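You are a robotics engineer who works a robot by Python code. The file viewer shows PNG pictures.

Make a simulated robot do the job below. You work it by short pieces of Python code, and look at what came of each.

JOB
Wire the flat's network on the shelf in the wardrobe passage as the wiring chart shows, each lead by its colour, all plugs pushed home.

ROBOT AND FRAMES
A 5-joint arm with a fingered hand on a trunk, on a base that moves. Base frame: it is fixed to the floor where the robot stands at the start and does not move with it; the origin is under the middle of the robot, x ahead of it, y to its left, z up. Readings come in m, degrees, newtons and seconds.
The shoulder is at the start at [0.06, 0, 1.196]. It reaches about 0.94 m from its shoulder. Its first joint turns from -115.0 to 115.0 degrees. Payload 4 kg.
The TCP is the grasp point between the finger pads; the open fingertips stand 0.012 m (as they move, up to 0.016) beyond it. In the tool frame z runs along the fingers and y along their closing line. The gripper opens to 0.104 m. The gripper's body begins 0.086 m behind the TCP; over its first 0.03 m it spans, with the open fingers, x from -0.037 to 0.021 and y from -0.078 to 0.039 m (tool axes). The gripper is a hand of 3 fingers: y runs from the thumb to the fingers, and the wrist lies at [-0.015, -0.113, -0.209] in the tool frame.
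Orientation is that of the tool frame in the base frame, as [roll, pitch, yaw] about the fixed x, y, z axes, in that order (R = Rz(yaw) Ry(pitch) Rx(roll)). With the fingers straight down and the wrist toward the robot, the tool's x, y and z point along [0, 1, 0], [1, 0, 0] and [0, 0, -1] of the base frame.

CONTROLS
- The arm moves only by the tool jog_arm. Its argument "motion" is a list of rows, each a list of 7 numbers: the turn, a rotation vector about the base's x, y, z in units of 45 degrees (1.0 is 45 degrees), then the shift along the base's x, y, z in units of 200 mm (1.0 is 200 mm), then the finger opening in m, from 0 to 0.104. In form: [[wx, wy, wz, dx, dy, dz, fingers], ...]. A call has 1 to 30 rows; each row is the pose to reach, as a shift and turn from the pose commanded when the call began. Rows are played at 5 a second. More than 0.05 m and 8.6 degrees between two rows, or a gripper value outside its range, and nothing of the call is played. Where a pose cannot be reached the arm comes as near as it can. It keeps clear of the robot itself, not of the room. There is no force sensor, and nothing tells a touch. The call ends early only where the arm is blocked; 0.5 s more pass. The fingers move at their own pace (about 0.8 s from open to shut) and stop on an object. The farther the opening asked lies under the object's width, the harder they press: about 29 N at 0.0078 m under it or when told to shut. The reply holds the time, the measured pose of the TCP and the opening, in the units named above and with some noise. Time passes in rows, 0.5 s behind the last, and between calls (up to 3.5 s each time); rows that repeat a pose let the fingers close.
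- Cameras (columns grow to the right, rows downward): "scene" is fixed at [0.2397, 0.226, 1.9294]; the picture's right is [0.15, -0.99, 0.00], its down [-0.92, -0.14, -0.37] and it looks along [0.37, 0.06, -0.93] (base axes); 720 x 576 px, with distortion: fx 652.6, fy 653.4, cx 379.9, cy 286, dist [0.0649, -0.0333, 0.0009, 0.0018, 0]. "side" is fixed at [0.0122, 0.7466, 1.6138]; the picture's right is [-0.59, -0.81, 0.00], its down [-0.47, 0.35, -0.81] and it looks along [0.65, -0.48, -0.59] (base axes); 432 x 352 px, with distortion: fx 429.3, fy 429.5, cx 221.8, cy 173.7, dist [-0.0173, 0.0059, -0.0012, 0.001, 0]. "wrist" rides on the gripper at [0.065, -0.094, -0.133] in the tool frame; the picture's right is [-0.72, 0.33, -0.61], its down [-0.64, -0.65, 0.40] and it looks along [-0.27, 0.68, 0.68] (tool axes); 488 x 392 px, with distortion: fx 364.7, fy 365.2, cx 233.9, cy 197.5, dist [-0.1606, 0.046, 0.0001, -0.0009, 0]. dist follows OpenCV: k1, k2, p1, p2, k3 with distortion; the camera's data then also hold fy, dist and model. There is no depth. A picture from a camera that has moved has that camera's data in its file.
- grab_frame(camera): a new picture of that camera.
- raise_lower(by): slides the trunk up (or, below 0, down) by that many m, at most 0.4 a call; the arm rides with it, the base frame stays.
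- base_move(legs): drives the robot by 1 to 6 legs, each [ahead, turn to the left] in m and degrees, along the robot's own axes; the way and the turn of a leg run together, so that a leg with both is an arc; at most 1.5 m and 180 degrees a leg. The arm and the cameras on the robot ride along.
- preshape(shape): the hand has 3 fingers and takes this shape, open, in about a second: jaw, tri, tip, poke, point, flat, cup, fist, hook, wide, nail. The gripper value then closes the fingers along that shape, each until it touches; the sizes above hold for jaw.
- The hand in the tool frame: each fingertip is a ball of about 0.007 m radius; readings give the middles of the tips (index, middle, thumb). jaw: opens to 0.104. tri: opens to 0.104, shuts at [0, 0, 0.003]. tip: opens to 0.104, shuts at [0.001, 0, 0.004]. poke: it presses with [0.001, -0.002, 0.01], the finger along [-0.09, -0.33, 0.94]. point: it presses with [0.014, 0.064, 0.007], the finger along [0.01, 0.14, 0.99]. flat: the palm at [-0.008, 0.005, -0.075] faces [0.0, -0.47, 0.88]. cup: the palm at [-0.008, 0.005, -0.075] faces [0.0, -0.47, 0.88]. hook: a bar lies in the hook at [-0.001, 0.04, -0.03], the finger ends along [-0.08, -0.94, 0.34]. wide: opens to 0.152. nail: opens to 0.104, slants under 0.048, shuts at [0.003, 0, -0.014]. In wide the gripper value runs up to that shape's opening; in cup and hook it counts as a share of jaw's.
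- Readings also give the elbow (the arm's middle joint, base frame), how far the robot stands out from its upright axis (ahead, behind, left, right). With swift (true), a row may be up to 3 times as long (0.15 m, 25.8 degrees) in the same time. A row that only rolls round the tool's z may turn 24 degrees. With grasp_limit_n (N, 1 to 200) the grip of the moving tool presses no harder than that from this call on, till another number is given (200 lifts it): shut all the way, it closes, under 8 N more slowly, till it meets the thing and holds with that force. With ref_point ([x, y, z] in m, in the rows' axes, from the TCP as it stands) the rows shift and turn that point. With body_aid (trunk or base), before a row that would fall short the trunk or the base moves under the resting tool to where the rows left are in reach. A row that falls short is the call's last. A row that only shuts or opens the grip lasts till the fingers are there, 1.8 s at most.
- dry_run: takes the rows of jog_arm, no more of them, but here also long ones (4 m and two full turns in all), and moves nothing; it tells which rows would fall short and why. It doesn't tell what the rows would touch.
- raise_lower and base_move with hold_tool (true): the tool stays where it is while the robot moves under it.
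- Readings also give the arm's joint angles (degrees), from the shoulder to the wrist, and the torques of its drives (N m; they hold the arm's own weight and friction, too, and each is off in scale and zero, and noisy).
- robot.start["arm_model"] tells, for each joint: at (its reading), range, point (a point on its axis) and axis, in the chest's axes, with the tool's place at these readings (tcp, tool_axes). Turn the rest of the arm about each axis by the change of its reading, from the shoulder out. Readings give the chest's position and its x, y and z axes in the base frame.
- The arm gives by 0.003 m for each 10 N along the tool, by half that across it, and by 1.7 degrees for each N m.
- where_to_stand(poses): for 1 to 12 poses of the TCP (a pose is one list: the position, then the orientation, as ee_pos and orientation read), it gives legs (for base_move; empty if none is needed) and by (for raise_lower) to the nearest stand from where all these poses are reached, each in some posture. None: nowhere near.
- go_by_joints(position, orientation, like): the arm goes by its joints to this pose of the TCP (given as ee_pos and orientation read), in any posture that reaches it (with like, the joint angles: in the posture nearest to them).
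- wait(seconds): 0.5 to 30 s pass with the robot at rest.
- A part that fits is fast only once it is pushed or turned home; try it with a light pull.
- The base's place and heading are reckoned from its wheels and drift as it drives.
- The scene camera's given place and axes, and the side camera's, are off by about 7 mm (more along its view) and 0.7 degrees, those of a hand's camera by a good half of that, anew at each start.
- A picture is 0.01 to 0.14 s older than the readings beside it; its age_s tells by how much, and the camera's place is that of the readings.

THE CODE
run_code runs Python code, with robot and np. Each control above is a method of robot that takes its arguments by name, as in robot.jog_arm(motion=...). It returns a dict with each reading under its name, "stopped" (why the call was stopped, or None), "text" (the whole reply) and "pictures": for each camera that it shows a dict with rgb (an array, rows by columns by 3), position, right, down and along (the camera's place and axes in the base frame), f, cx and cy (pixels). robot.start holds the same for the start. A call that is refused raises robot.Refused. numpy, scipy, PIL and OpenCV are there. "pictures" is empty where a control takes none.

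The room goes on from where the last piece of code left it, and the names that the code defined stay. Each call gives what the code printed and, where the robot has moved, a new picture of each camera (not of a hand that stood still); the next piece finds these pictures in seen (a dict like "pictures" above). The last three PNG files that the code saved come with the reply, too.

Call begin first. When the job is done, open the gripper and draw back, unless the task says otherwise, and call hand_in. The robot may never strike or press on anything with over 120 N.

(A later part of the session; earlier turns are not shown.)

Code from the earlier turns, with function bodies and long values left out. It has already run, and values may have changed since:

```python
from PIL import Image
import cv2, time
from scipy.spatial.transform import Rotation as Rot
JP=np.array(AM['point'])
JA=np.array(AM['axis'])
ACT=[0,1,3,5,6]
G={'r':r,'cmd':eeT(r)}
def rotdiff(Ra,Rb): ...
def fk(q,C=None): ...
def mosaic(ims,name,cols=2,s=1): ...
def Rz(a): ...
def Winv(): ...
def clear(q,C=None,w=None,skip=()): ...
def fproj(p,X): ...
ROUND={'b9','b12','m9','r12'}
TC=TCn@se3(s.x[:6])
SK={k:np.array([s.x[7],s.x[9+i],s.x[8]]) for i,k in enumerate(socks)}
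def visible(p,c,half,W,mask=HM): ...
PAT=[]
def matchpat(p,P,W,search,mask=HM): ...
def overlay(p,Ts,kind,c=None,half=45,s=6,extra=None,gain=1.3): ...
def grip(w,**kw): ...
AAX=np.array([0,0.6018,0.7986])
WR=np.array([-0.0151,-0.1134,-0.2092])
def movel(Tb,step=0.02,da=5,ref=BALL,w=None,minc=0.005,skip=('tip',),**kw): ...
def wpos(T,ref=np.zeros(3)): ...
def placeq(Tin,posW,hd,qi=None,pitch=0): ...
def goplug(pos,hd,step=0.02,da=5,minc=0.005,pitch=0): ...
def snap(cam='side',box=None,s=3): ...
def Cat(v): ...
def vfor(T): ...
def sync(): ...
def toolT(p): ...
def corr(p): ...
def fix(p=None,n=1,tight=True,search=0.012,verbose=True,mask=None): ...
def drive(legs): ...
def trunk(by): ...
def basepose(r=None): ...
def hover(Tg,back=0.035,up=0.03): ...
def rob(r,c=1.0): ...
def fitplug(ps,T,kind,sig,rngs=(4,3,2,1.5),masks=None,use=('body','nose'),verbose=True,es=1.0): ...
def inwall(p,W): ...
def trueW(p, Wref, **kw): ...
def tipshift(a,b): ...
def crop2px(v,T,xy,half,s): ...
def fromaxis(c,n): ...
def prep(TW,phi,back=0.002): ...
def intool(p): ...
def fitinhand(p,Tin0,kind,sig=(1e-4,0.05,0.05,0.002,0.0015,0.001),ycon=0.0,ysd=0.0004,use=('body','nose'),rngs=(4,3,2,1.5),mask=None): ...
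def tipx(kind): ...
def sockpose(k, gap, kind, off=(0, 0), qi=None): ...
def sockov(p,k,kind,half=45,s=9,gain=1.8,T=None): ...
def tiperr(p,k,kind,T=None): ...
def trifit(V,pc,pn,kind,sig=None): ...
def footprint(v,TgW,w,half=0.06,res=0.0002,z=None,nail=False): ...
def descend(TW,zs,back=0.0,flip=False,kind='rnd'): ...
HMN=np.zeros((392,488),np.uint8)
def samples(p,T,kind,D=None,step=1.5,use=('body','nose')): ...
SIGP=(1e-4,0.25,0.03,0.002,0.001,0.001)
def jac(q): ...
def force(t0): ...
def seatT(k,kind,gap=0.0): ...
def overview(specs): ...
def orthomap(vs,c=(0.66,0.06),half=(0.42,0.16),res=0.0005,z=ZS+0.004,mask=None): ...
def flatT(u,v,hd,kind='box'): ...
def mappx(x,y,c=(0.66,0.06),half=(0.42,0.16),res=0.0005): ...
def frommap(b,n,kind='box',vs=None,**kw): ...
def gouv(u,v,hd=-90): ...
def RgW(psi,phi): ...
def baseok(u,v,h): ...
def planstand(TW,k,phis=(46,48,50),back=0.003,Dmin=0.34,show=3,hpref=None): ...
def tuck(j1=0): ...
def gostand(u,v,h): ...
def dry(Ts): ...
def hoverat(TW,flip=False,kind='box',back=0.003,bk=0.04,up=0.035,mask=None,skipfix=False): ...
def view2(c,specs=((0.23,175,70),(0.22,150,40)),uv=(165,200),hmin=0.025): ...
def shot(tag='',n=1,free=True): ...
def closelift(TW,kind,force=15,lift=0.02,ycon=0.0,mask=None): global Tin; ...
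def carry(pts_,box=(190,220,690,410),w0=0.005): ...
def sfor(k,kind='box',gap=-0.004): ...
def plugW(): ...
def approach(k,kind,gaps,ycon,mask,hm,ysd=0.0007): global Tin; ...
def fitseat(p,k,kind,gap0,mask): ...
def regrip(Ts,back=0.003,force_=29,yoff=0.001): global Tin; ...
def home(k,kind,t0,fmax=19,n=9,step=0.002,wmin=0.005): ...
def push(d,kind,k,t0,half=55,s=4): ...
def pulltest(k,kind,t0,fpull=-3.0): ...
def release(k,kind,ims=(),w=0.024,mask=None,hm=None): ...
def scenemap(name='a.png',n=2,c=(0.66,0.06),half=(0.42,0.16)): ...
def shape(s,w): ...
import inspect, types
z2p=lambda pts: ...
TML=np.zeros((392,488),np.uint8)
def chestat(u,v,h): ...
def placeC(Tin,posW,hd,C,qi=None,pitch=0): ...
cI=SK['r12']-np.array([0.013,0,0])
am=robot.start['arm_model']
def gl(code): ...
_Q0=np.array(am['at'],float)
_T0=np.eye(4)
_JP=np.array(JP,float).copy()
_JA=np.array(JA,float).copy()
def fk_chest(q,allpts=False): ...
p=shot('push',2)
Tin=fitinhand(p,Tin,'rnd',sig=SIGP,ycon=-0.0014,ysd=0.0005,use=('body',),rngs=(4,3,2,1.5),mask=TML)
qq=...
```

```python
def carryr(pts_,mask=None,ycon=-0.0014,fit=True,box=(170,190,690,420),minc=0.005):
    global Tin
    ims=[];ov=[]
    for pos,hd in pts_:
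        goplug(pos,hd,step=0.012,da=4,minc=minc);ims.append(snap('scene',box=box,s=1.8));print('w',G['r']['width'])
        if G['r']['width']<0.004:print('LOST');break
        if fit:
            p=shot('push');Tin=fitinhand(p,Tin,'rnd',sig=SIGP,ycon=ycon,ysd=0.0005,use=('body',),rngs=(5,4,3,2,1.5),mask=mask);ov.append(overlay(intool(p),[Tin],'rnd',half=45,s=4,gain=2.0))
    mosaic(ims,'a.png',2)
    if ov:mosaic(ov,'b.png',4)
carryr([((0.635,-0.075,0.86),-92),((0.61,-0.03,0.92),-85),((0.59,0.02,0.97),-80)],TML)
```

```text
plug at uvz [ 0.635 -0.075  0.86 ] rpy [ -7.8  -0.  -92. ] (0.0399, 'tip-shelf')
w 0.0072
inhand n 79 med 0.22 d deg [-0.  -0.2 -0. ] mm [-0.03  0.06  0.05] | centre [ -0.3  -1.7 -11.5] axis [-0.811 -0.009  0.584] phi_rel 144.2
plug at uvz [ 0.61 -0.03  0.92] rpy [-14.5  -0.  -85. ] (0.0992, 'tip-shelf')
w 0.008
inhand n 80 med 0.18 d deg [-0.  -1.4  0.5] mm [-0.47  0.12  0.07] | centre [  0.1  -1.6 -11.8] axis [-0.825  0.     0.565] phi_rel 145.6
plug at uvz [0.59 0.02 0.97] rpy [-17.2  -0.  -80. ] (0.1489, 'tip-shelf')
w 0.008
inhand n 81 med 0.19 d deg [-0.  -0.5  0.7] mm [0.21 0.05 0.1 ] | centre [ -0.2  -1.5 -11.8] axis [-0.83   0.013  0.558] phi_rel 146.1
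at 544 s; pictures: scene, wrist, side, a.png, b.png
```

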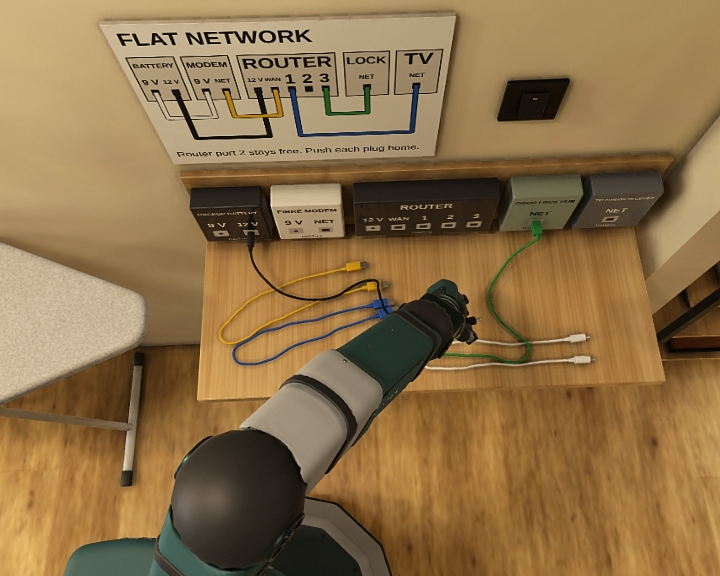

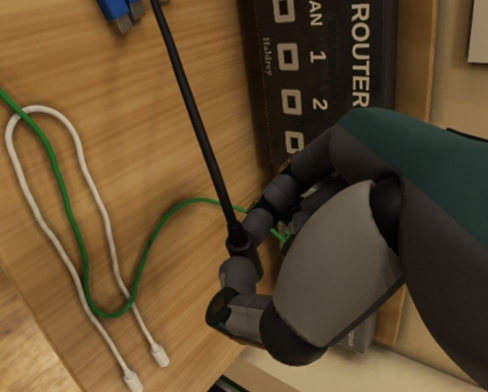

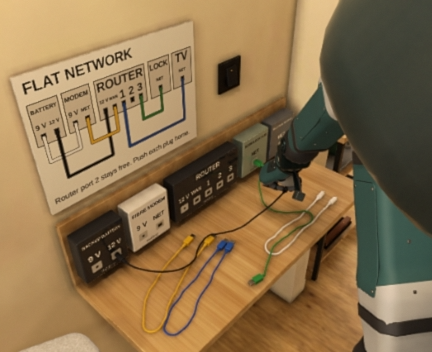

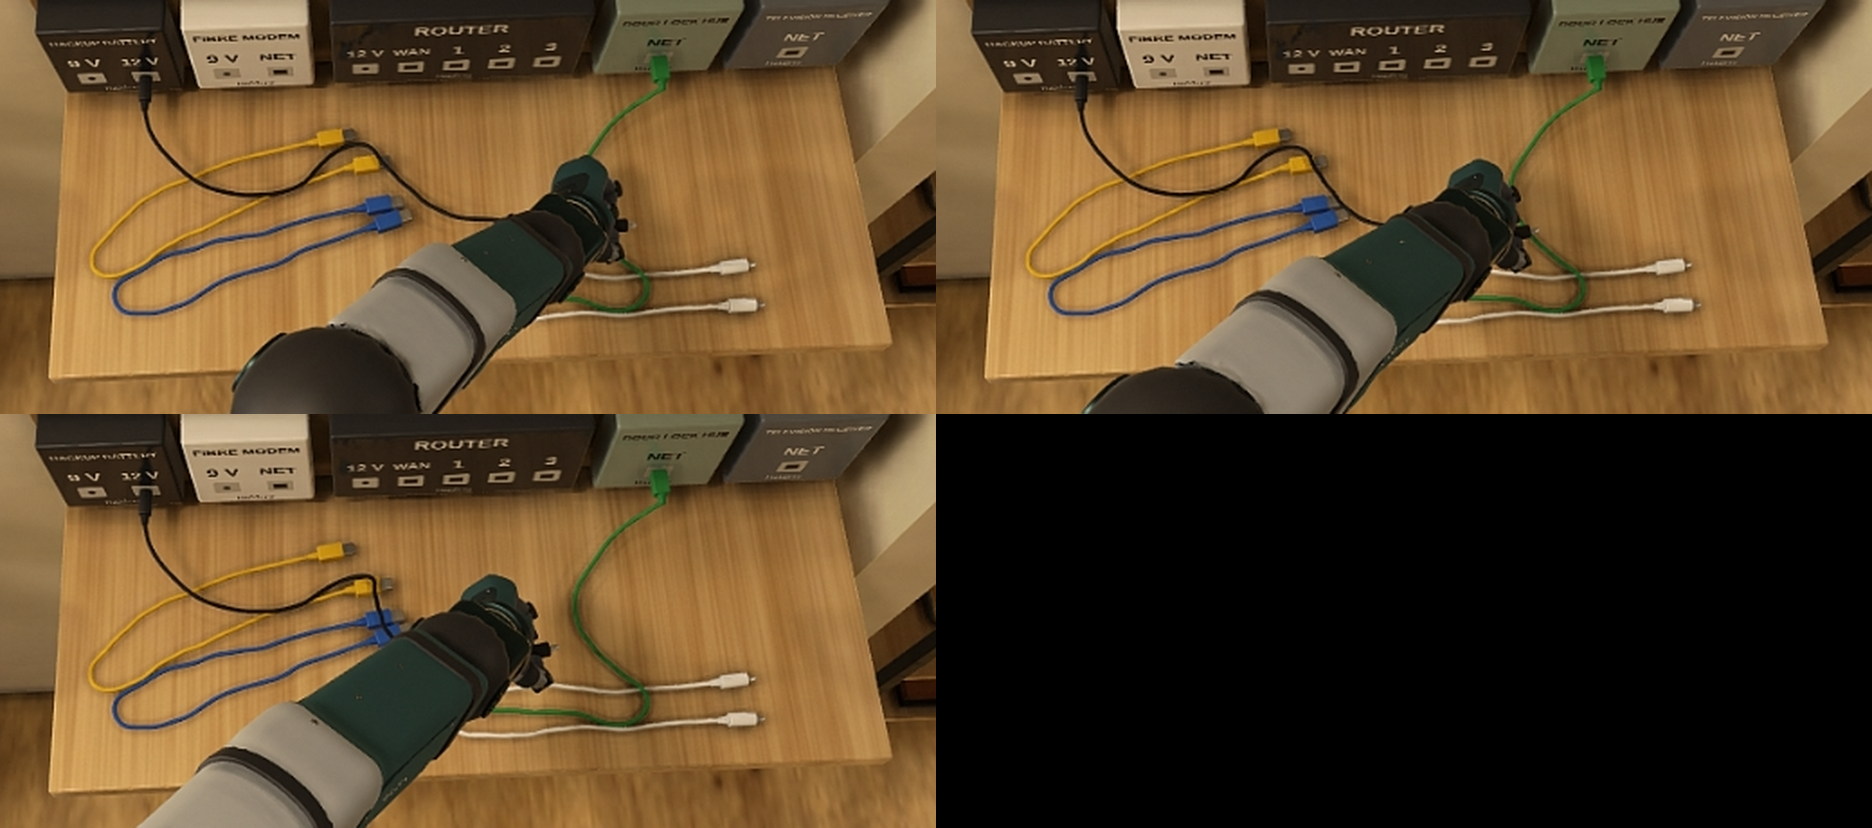

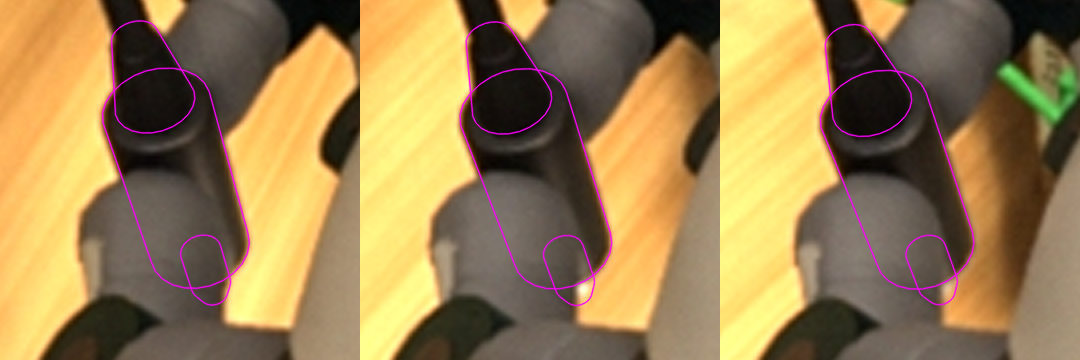

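```python
qq=None
for pos,hd in[((0.54,0.04,1.03),-80),((0.50,0.08,1.09),-80),((0.50,0.15,1.13),-78),((0.52,0.22,1.13),-70),((0.55,0.28,1.08),-60),((0.57,0.32,1.02),-50),((0.6,0.27,0.97),-30)]:
    q,T,e=placeq(Tin,pos,hd,qq);qq=q;print(pos,hd,'%.4f'%e,q[ACT].round(0),clear(q),'%.3f'%np.linalg.norm(np.array(pos)-Rz(hd)[:,0]*0.023-[0.773,0.377,0.865]))
```

```text
(0.54, 0.04, 1.03) -80 0.0000 [ 29.  11. 121.  12. -68.] (0.2086, 'tip-shelf') 0.427
(0.5, 0.08, 1.09) -80 0.0000 [ 28.  -3. 127.  21. -67.] (0.269, 'tip-shelf') 0.450
(0.5, 0.15, 1.13) -78 0.0000 [ 21. -15. 133.  24. -61.] (0.3093, 'tip-shelf') 0.435
(0.52, 0.22, 1.13) -70 0.0596 [ 11. -17. 133.  28. -59.] (0.3018, 'palm-wall') 0.396
(0.55, 0.28, 1.08) -60 0.0000 [  1. -14. 141.  12. -58.] (0.2593, 'tip-shelf') 0.327
(0.57, 0.32, 1.02) -50 0.0000 [ -6.  -4. 143.   3. -62.] (0.1989, 'tip-shelf') 0.270
(0.6, 0.27, 0.97) -30 0.0000 [ -1.  11. 133.   7. -91.] (0.148, 'tip-shelf') 0.240
at 544 s; pictures: none, as the robot has not moved
```

```python
carryr([((0.54,0.02,1.02),-80),((0.49,0.05,1.08),-80)],TML)
snap('side',s=3).save('c.png')
```

```text
plug at uvz [0.54 0.02 1.02] rpy [-19.7  -0.  -80. ] (0.1986, 'tip-shelf')
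w 0.0077
inhand n 80 med 0.19 d deg [ 0.  -1.   0.7] mm [0.25 0.04 0.15] | centre [ -0.5  -1.5 -11.8] axis [-0.839  0.025  0.543] phi_rel 147.1
plug at uvz [0.49 0.05 1.08] rpy [-20.6  -0.  -80. ] (0.2594, 'tip-shelf')
w 0.0077
inhand n 79 med 0.20 d deg [-0.   0.3 -0.9] mm [-0.26 -0.14 -0.11] | centre [ -0.2  -1.6 -11.8] axis [-0.837  0.009  0.547] phi_rel 146.8
at 551 s; pictures: scene, wrist, side, a.png, b.png, c.png
```

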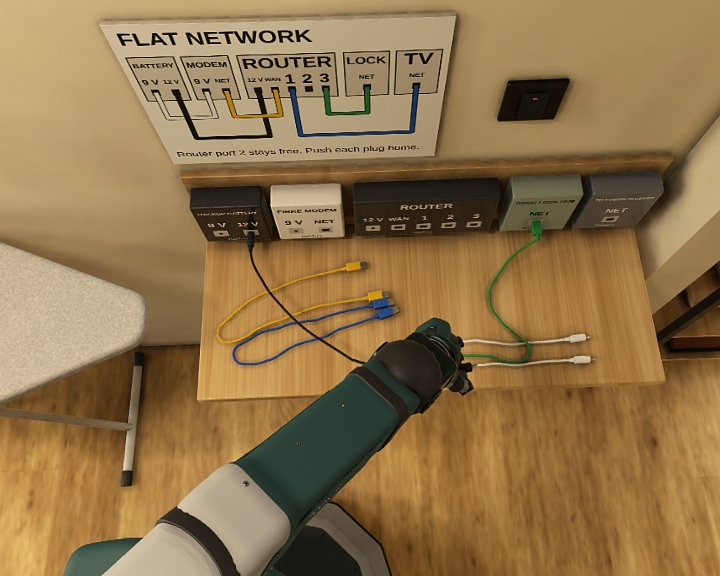

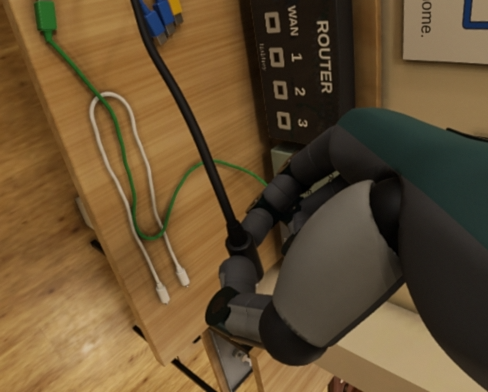

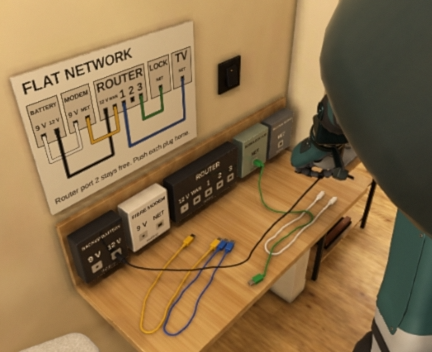

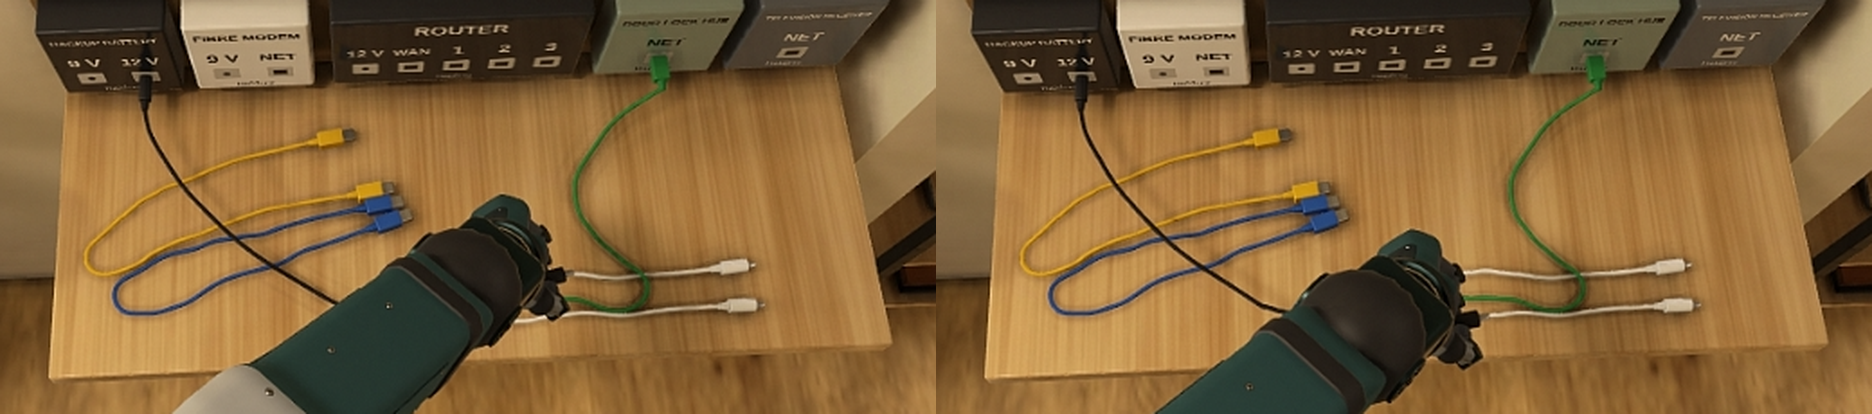

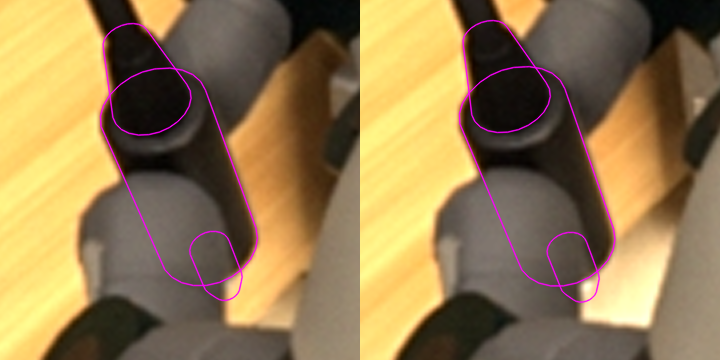

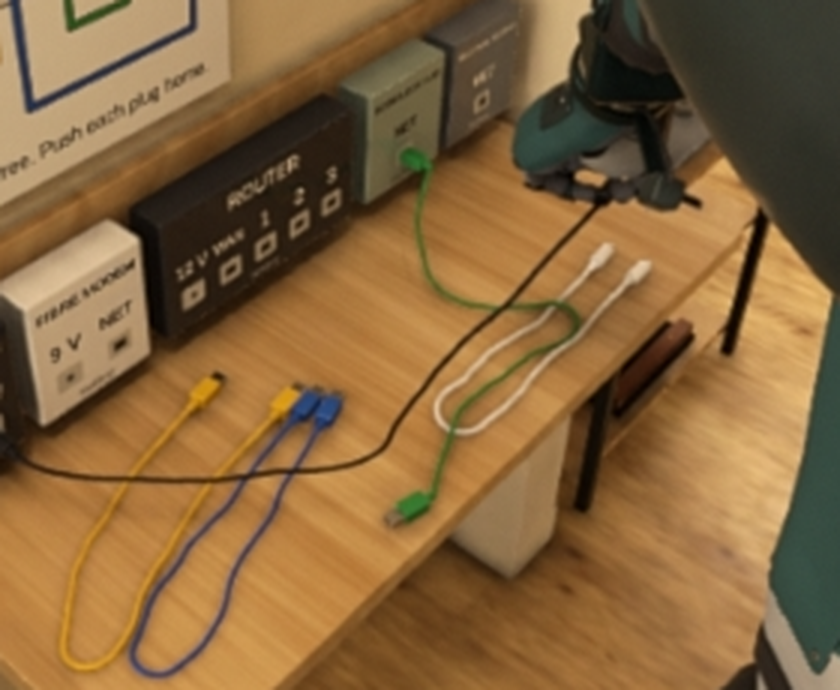

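```python
carryr([((0.50,0.14,1.10),-78),((0.53,0.23,1.08),-70),((0.56,0.31,1.04),-62)],TML)
snap('side',s=3).save('c.png')
```

```text
plug at uvz [0.5  0.14 1.1 ] rpy [-14.7  -0.  -78. ] (0.279, 'tip-shelf')
w 0.0077
inhand n 80 med 0.18 d deg [ 0.  -4.4 -0.6] mm [ 0.18 -0.    0.22] | centre [ -0.5  -1.6 -11.9] axis [-0.877 -0.001  0.481] phi_rel 151.2
plug at uvz [0.53 0.23 1.08] rpy [-13.4  -0.  -70. ] (0.2581, 'tip-shelf')
w 0.0077
inhand n 81 med 0.26 d deg [ 0.  -3.5 -0.3] mm [0.03 0.13 0.3 ] | centre [ -0.6  -1.5 -12.2] axis [-0.905 -0.006  0.426] phi_rel 154.8
plug at uvz [0.56 0.31 1.04] rpy [-12.5  -0.  -62. ] (0.2175, 'tip-shelf')
w 0.0077
inhand n 82 med 0.31 d deg [-0.  -0.3  0.4] mm [-0.05  0.07 -0.03] | centre [ -0.6  -1.4 -12.2] axis [-0.906  0.001  0.422] phi_rel 155.0
at 560 s; pictures: scene, wrist, side, a.png, b.png, c.png
```

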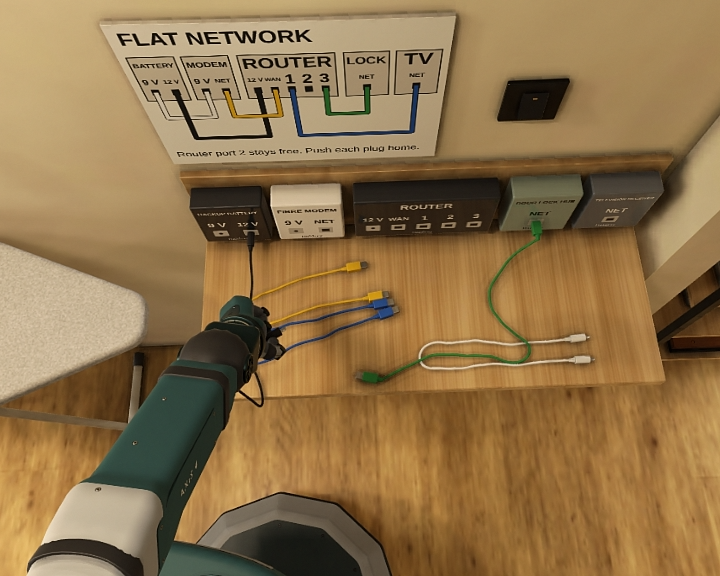

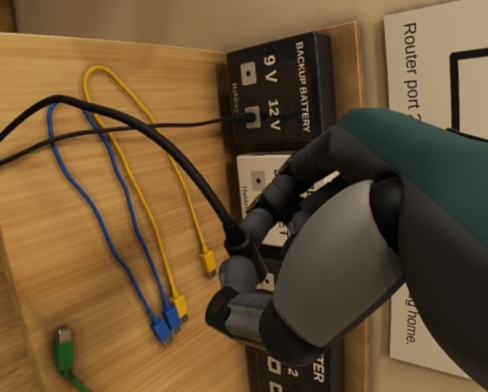

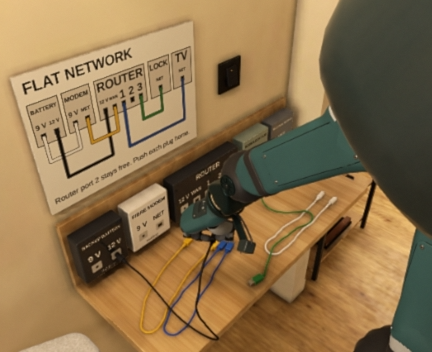

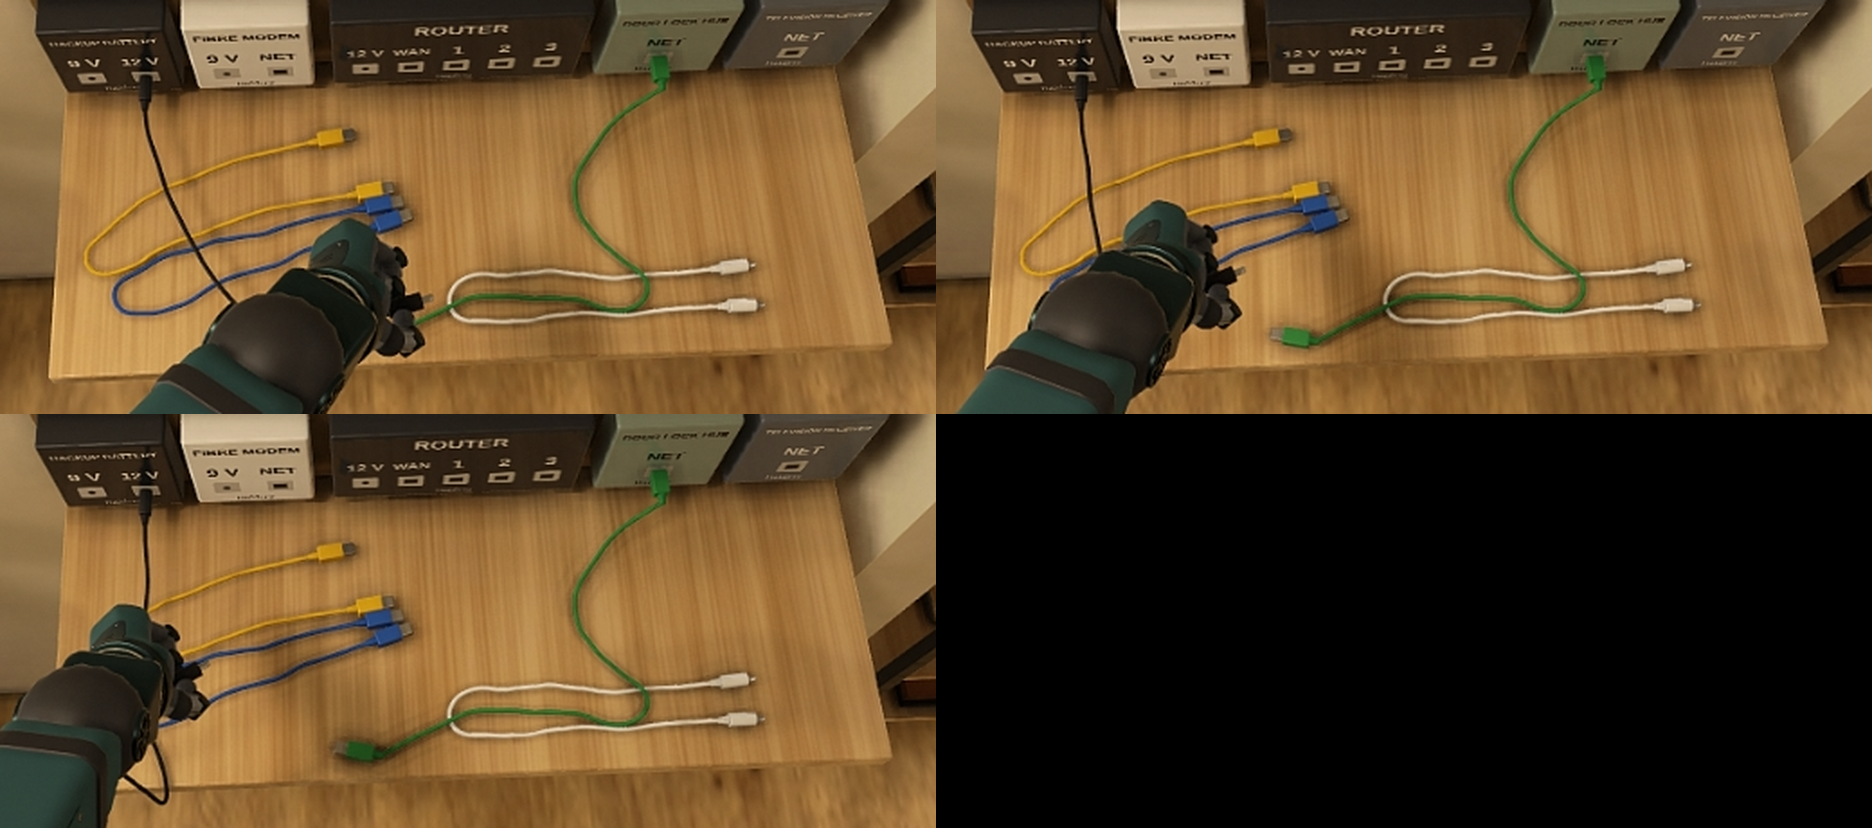

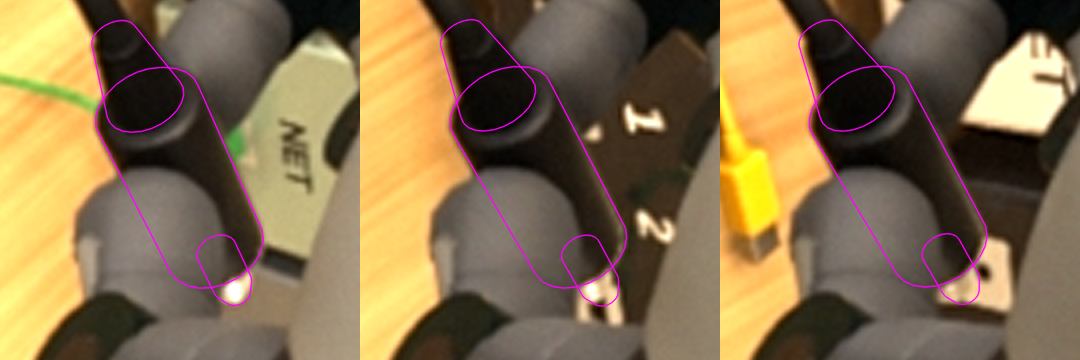

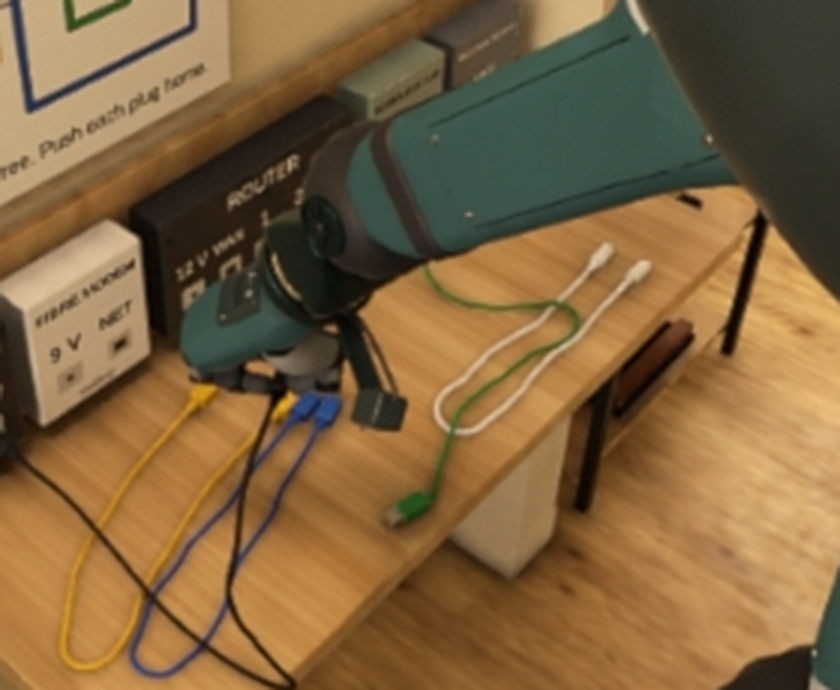

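```python
q,T,e=placeq(Tin,SK['r12']-[0.013,0,0],0,[5,50,0,91,0,10,-135]);print(q.round(0),e,clear(q,skip=('tip','thumb','finger')),(Winv()@T)[:3,:3].round(2).T,wpos(T@TC))
carryr([((0.61,0.31,0.98),-40),((0.67,0.25,0.92),-15),((0.725,0.185,0.88),0)],TML)
snap('side',s=3).save('c.png')
```

```text
[   5.   52.    0.   82.    0.   25. -125.] 4.681838445754989e-07 (0.0078, 'palm-boxes') [[-0.91 -0.3  -0.29]
 [ 0.    0.69 -0.72]
 [ 0.42 -0.66 -0.62]] [0.6851 0.1466 0.9932]
plug at uvz [0.61 0.31 0.98] rpy [-26.4  -0.  -40. ] (0.1568, 'tip-shelf')
w 0.0077
inhand n 79 med 0.27 d deg [ 0.   4.3 -0.1] mm [-0.07 -0.06 -0.44] | centre [ -0.3  -1.5 -11.8] axis [-0.872 -0.001  0.489] phi_rel 150.7
plug at uvz [0.67 0.25 0.92] rpy [-39.6  -0.  -15. ] (0.0975, 'tip-shelf')
w 0.0077
inhand n 75 med 0.18 d deg [-0.   1.1 -0.2] mm [ 0.1  -0.08 -0.11] | centre [ -0.4  -1.6 -11.7] axis [-0.863 -0.004  0.505] phi_rel 149.7
plug at uvz [0.725 0.185 0.88 ] rpy [-49.   0.  -0.] (0.0582, 'tip-shelf')
w 0.0077
inhand n 75 med 0.22 d deg [-0.   1.6 -0.9] mm [-0.21 -0.08  0.48] | centre [ -0.4  -1.6 -12.2] axis [-0.848 -0.019  0.529] phi_rel 148.1
at 567 s; pictures: scene, wrist, side, a.png, b.png, c.png
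```

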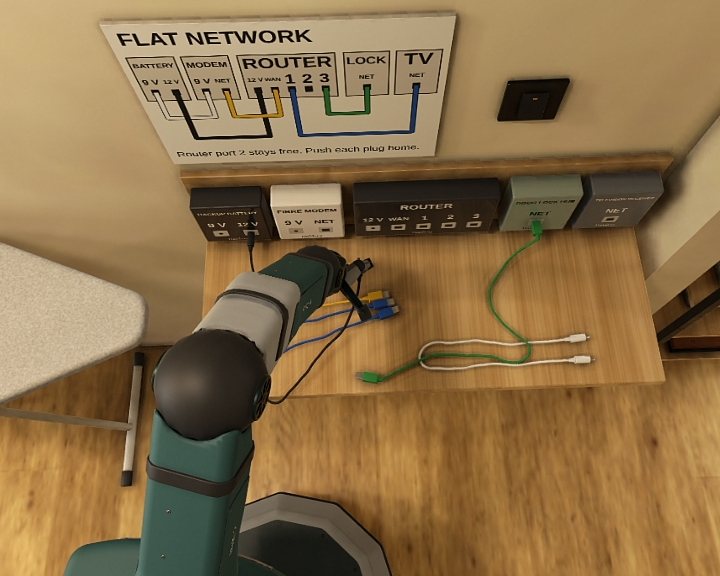

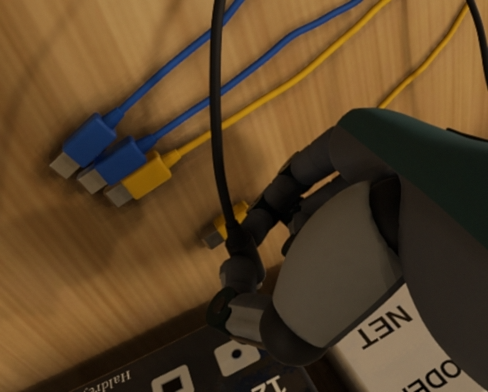

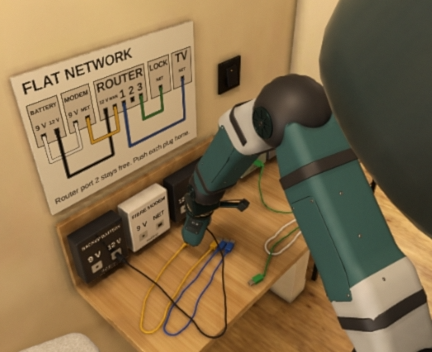

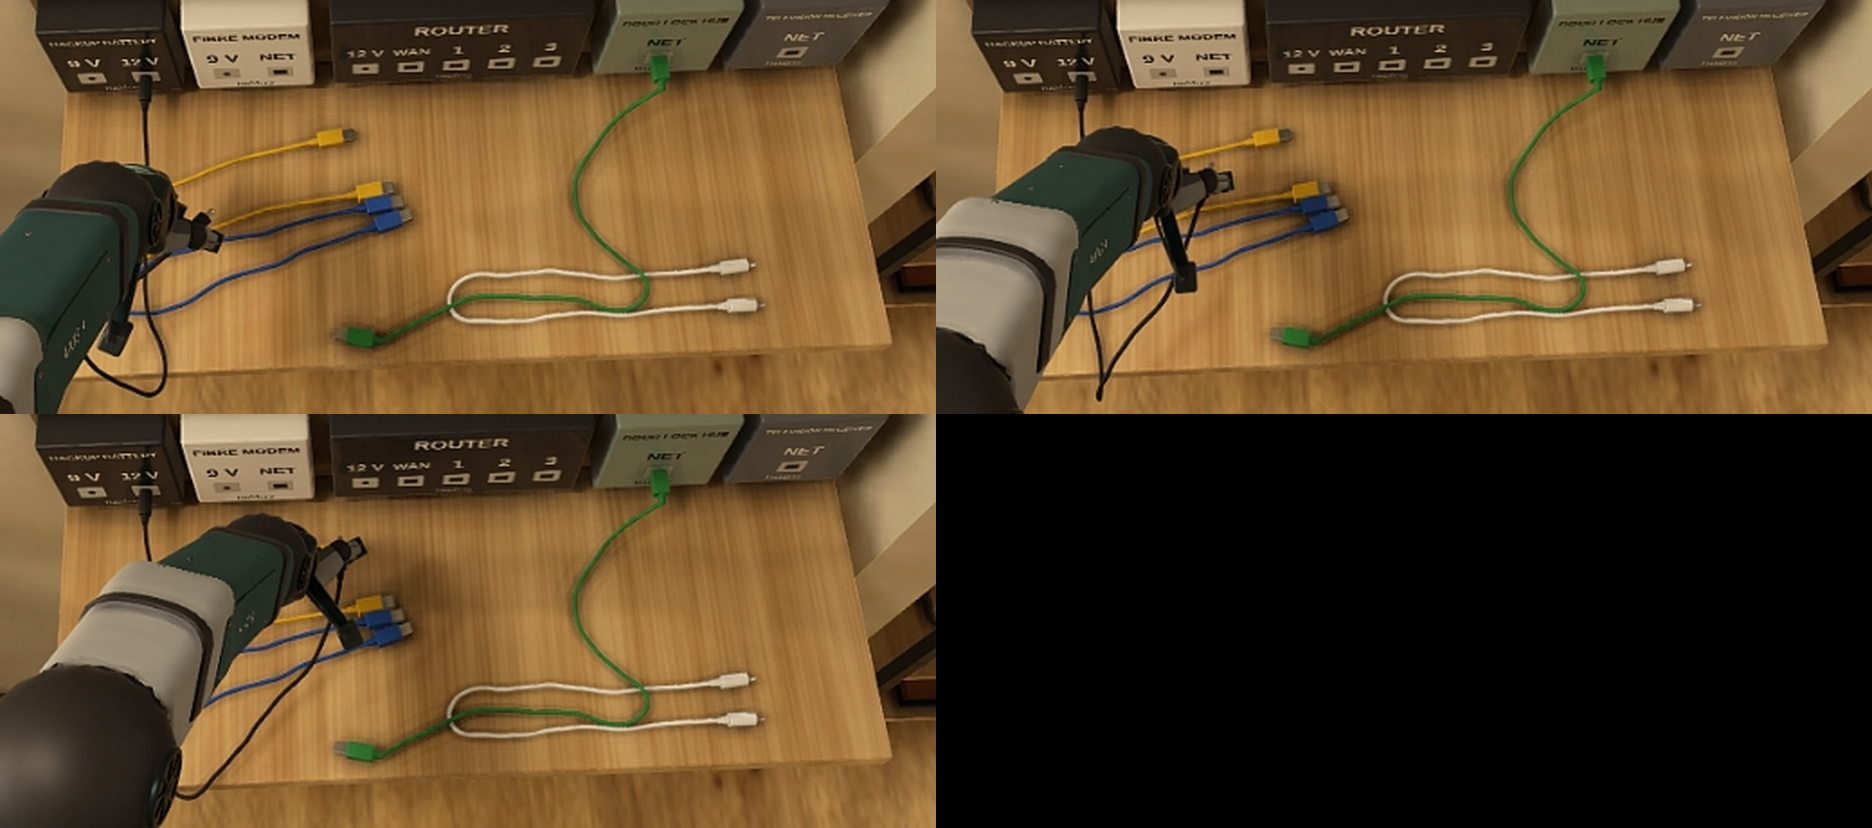

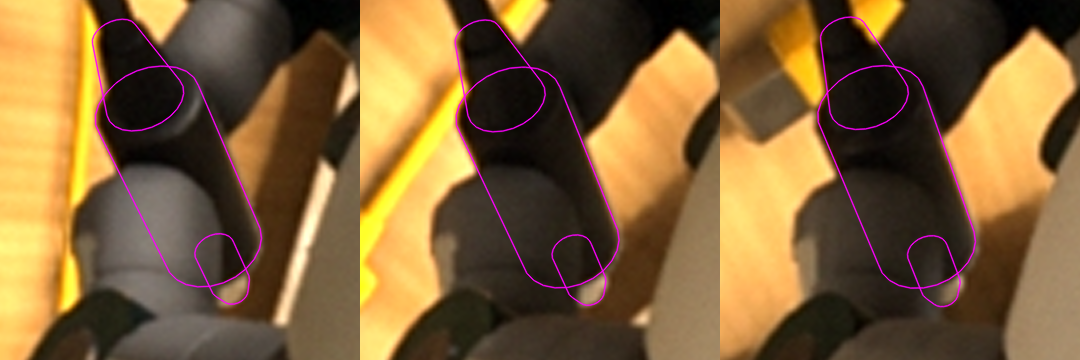

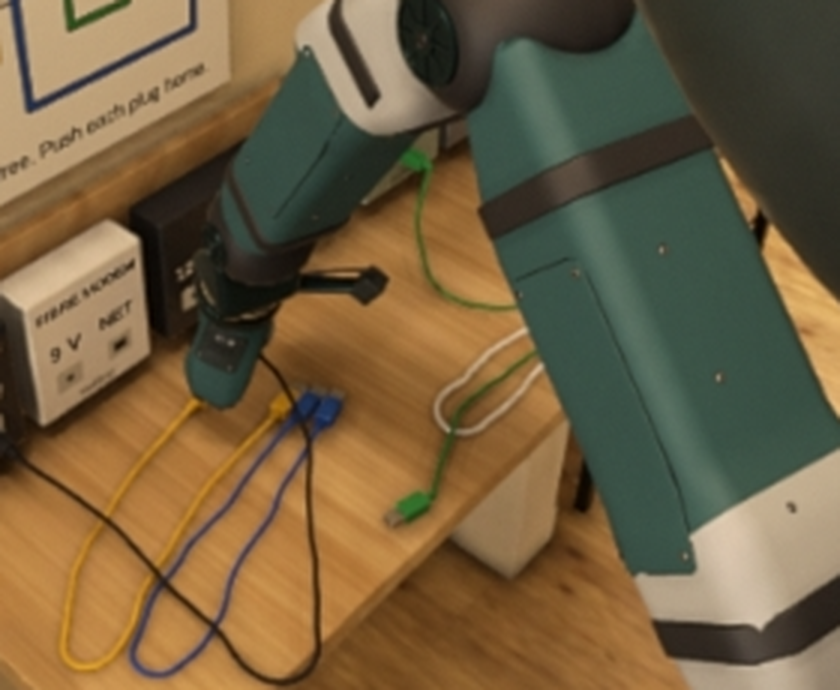

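```python
G['cv']=(245,280)
def sockov(p,k,kind,half=45,s=9,gain=1.8,T=None):
    v=intool(p);M=np.linalg.inv(p['cmd'])@p['W'];a=np.arange(24)*np.pi/12
    loop=np.array([[0,.00325*np.cos(t),.00325*np.sin(t)] for t in a]) if k in ROUND else np.array([[0,.0065,.00435],[0,-.0065,.00435],[0,-.0065,-.00435],[0,.0065,-.00435]])
    tf=lambda X:fproj(v,X@M[:3,:3].T+M[:3,3])
    ex=[(tf(SK[k]+loop),(0,255,0)),(tf(SK[k]+np.array([[0,0,0],[-.04,0,0]])),(0,255,0))]
    return overlay(v,Tin if T is None else T,kind,c=G['cv'],half=half,s=s,extra=ex,gain=gain)
p=fix(shot('push',2),mask=HMN,search=0.012,verbose=2)
im0=sockov(p,'r12','rnd',half=110,s=4,gain=1.6)
movel(sockpose('r12',0.035,'rnd'),step=0.008,da=3,minc=0.0)
p=fix(shot('push',2),mask=HMN,search=0.008,verbose=2)
Tin=fitinhand(p,Tin,'rnd',sig=SIGP,ycon=-0.0014,ysd=0.0005,use=('body',),rngs=(3,2,1.5),mask=TML);tiperr(p,'r12','rnd')
mosaic([im0,sockov(p,'r12','rnd',half=110,s=4,gain=1.6)],'a.png')
print([P['name'] for P in PAT])
```

```text
localize: too few 0 0
localize: too few 0 1
inhand n 79 med 0.22 d deg [-0.   0.4 -0.8] mm [-0.02 -0.09  0.04] | centre [ -0.4  -1.7 -12.2] axis [-0.844 -0.032  0.535] phi_rel 147.6
tip-socket mm (u,v,z) [-35.02  -0.34   0.23] rpy [-51.   -0.3  -0.8]
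['Pb9', 'Lb9', 'Pb12', 'Lb12', 'Pm9', 'Lm9', 'PmN', 'LmN', 'Pr12', 'Lr12', 'PrW', 'LrW', 'Pr1', 'Lr1', 'Pr2', 'Lr2', 'Pr3', 'Lr3', 'Plock', 'Llock', 'Ptv', 'Ltv', 'T80', 'T165', 'T250', 'T418', 'T502', 'T590', 'T950', 'T1016', 'T1085', 'T1445', 'T1528', 'T1612', 'T1785', 'T1865', 'T1950', 'H166', 'H503', 'H1015', 'H1528', 'H1865']
at 570 s; pictures: scene, wrist, side, a.png
```

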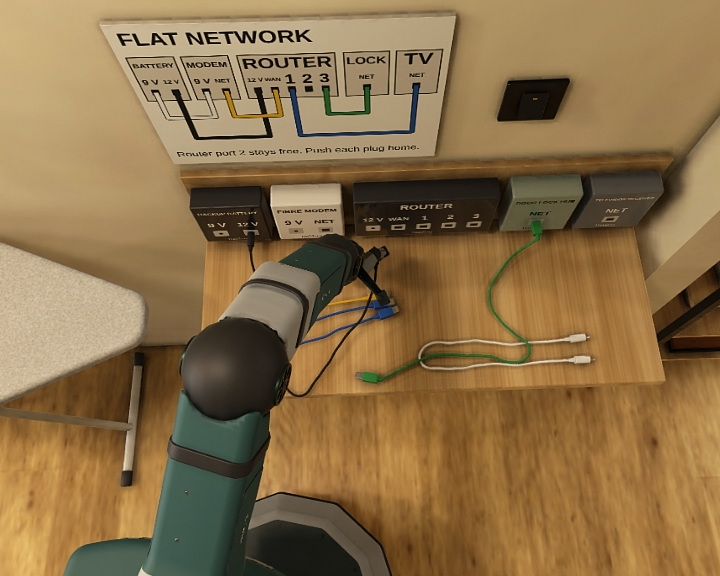

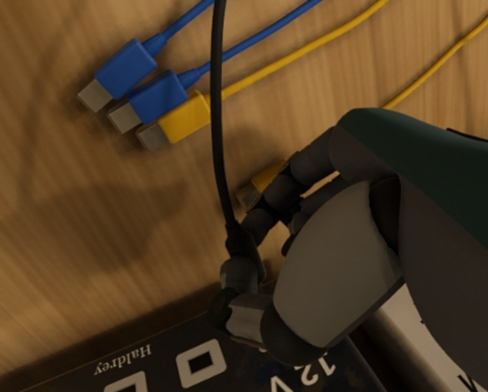

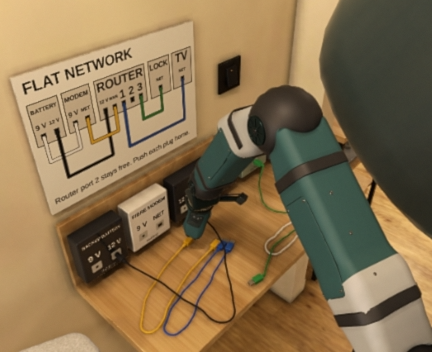

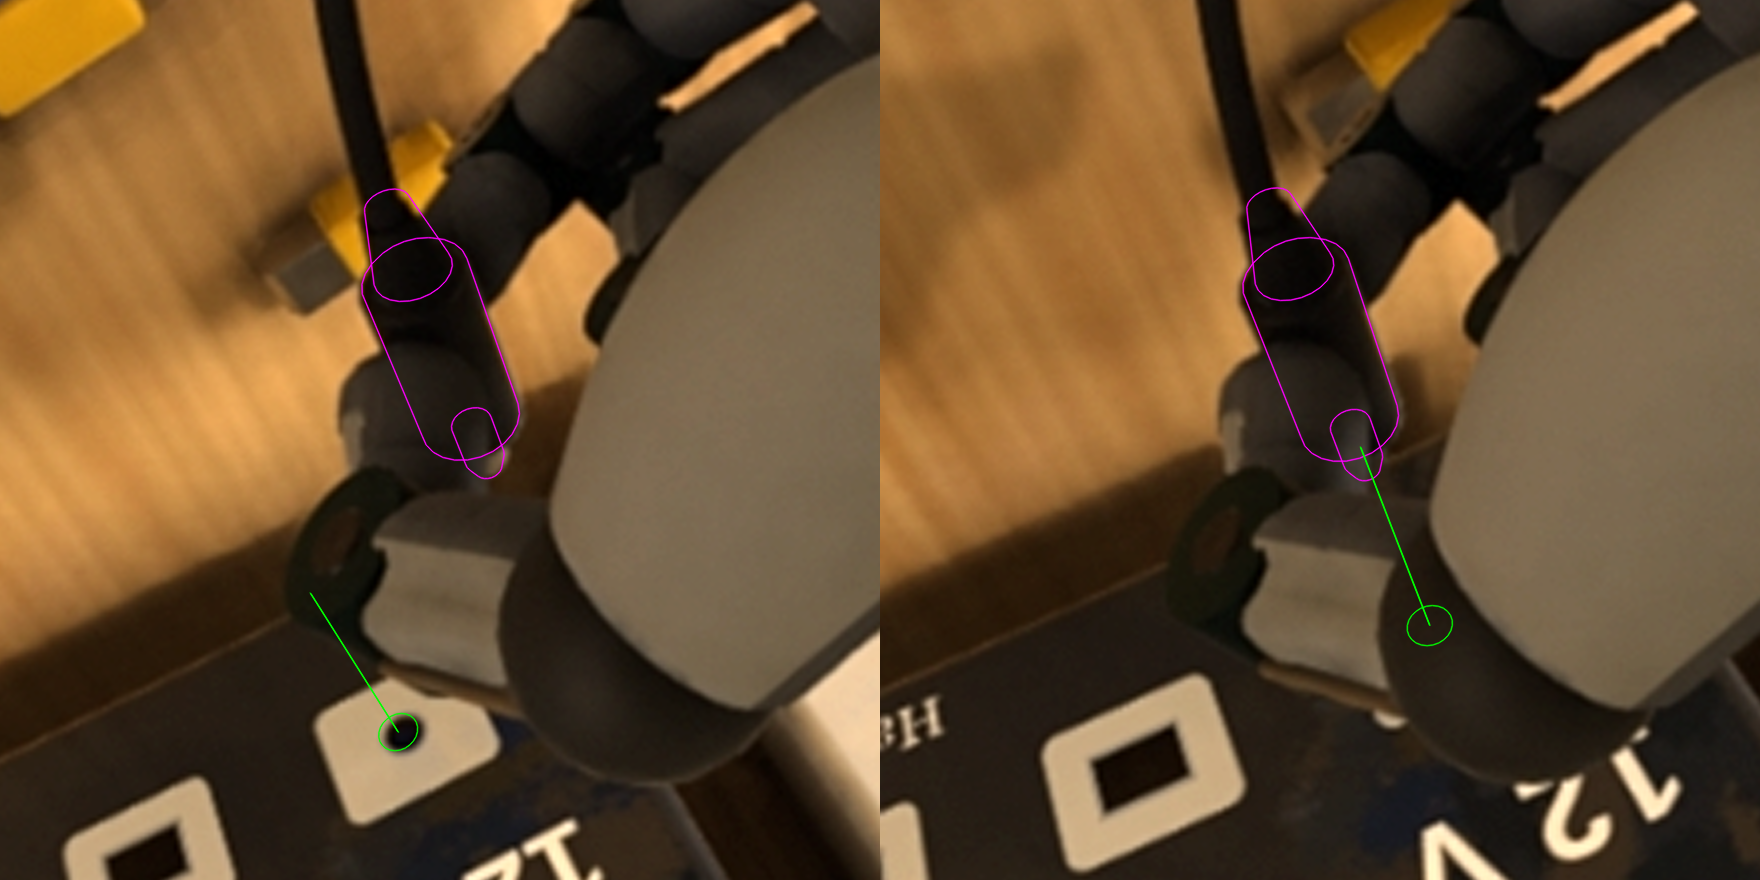

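```python
movel(sockpose('r12',0.015,'rnd'),step=0.008,da=3,minc=0.0)
p=fix(shot('push',3),mask=HMN,search=0.006,verbose=2)
Tin=fitinhand(p,Tin,'rnd',sig=SIGP,ycon=-0.0014,ysd=0.0005,use=('body',),rngs=(3,2,1.5),mask=TML);tiperr(p,'r12','rnd')
def showloc(p,mask=None,gain=1.6,s=2):
    im=cv2.resize((p['rgb']*gain).clip(0,255).astype(np.uint8),None,fx=s,fy=s,interpolation=cv2.INTER_CUBIC);W=p['W']
    for k in SK:
        a=np.arange(24)*np.pi/12
        loop=np.array([[0,.00325*np.cos(t),.00325*np.sin(t)] for t in a]) if k in ROUND else np.array([[0,.0065,.00435],[0,-.0065,.00435],[0,-.0065,-.00435],[0,.0065,-.00435]])
        X=(SK[k]+loop)@W[:3,:3].T+W[:3,3]
        if ((X-p['position'])@p['along']).min()<0.05:continue
        uv=fproj(p,X)
        if abs(uv).max()<700:cv2.polylines(im,[(((uv+.5)*s-.5)*16).round().astype(np.int32)],True,(0,255,0),1,cv2.LINE_AA,4)
    if mask is not None:
        cs,_=cv2.findContours(mask.astype(np.uint8),cv2.RETR_EXTERNAL,cv2.CHAIN_APPROX_SIMPLE);cv2.polylines(im,[c_*s for c_ in cs],True,(255,0,0),1)
    return im
mosaic([showloc(p,HMN),sockov(p,'r12','rnd',half=45,s=8,gain=2.4)],'a.png')
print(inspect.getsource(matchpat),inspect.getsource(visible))
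```

```text
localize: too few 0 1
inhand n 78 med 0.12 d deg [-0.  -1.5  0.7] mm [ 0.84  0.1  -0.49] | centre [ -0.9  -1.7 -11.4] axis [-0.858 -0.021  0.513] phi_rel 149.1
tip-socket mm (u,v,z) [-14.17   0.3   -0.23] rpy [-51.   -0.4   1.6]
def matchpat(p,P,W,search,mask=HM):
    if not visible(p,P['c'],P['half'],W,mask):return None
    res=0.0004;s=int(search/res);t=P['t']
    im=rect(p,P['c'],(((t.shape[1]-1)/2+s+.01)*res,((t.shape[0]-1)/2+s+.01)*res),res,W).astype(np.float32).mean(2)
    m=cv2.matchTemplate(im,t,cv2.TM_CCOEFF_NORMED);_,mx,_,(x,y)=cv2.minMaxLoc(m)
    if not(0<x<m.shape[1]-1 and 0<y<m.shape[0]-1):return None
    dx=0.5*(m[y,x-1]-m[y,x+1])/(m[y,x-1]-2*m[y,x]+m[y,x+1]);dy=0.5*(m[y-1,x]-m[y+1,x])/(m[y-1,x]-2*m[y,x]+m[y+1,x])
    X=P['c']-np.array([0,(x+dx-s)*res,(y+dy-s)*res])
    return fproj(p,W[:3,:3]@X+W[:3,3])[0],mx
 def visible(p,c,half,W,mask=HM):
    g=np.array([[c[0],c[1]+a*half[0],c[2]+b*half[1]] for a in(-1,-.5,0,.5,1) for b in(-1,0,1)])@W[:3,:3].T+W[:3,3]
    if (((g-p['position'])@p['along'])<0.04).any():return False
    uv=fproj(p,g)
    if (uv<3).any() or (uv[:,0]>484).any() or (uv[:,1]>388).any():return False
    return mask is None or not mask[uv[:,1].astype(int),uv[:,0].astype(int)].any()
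at 572 s; pictures: scene, wrist, side, a.png
```

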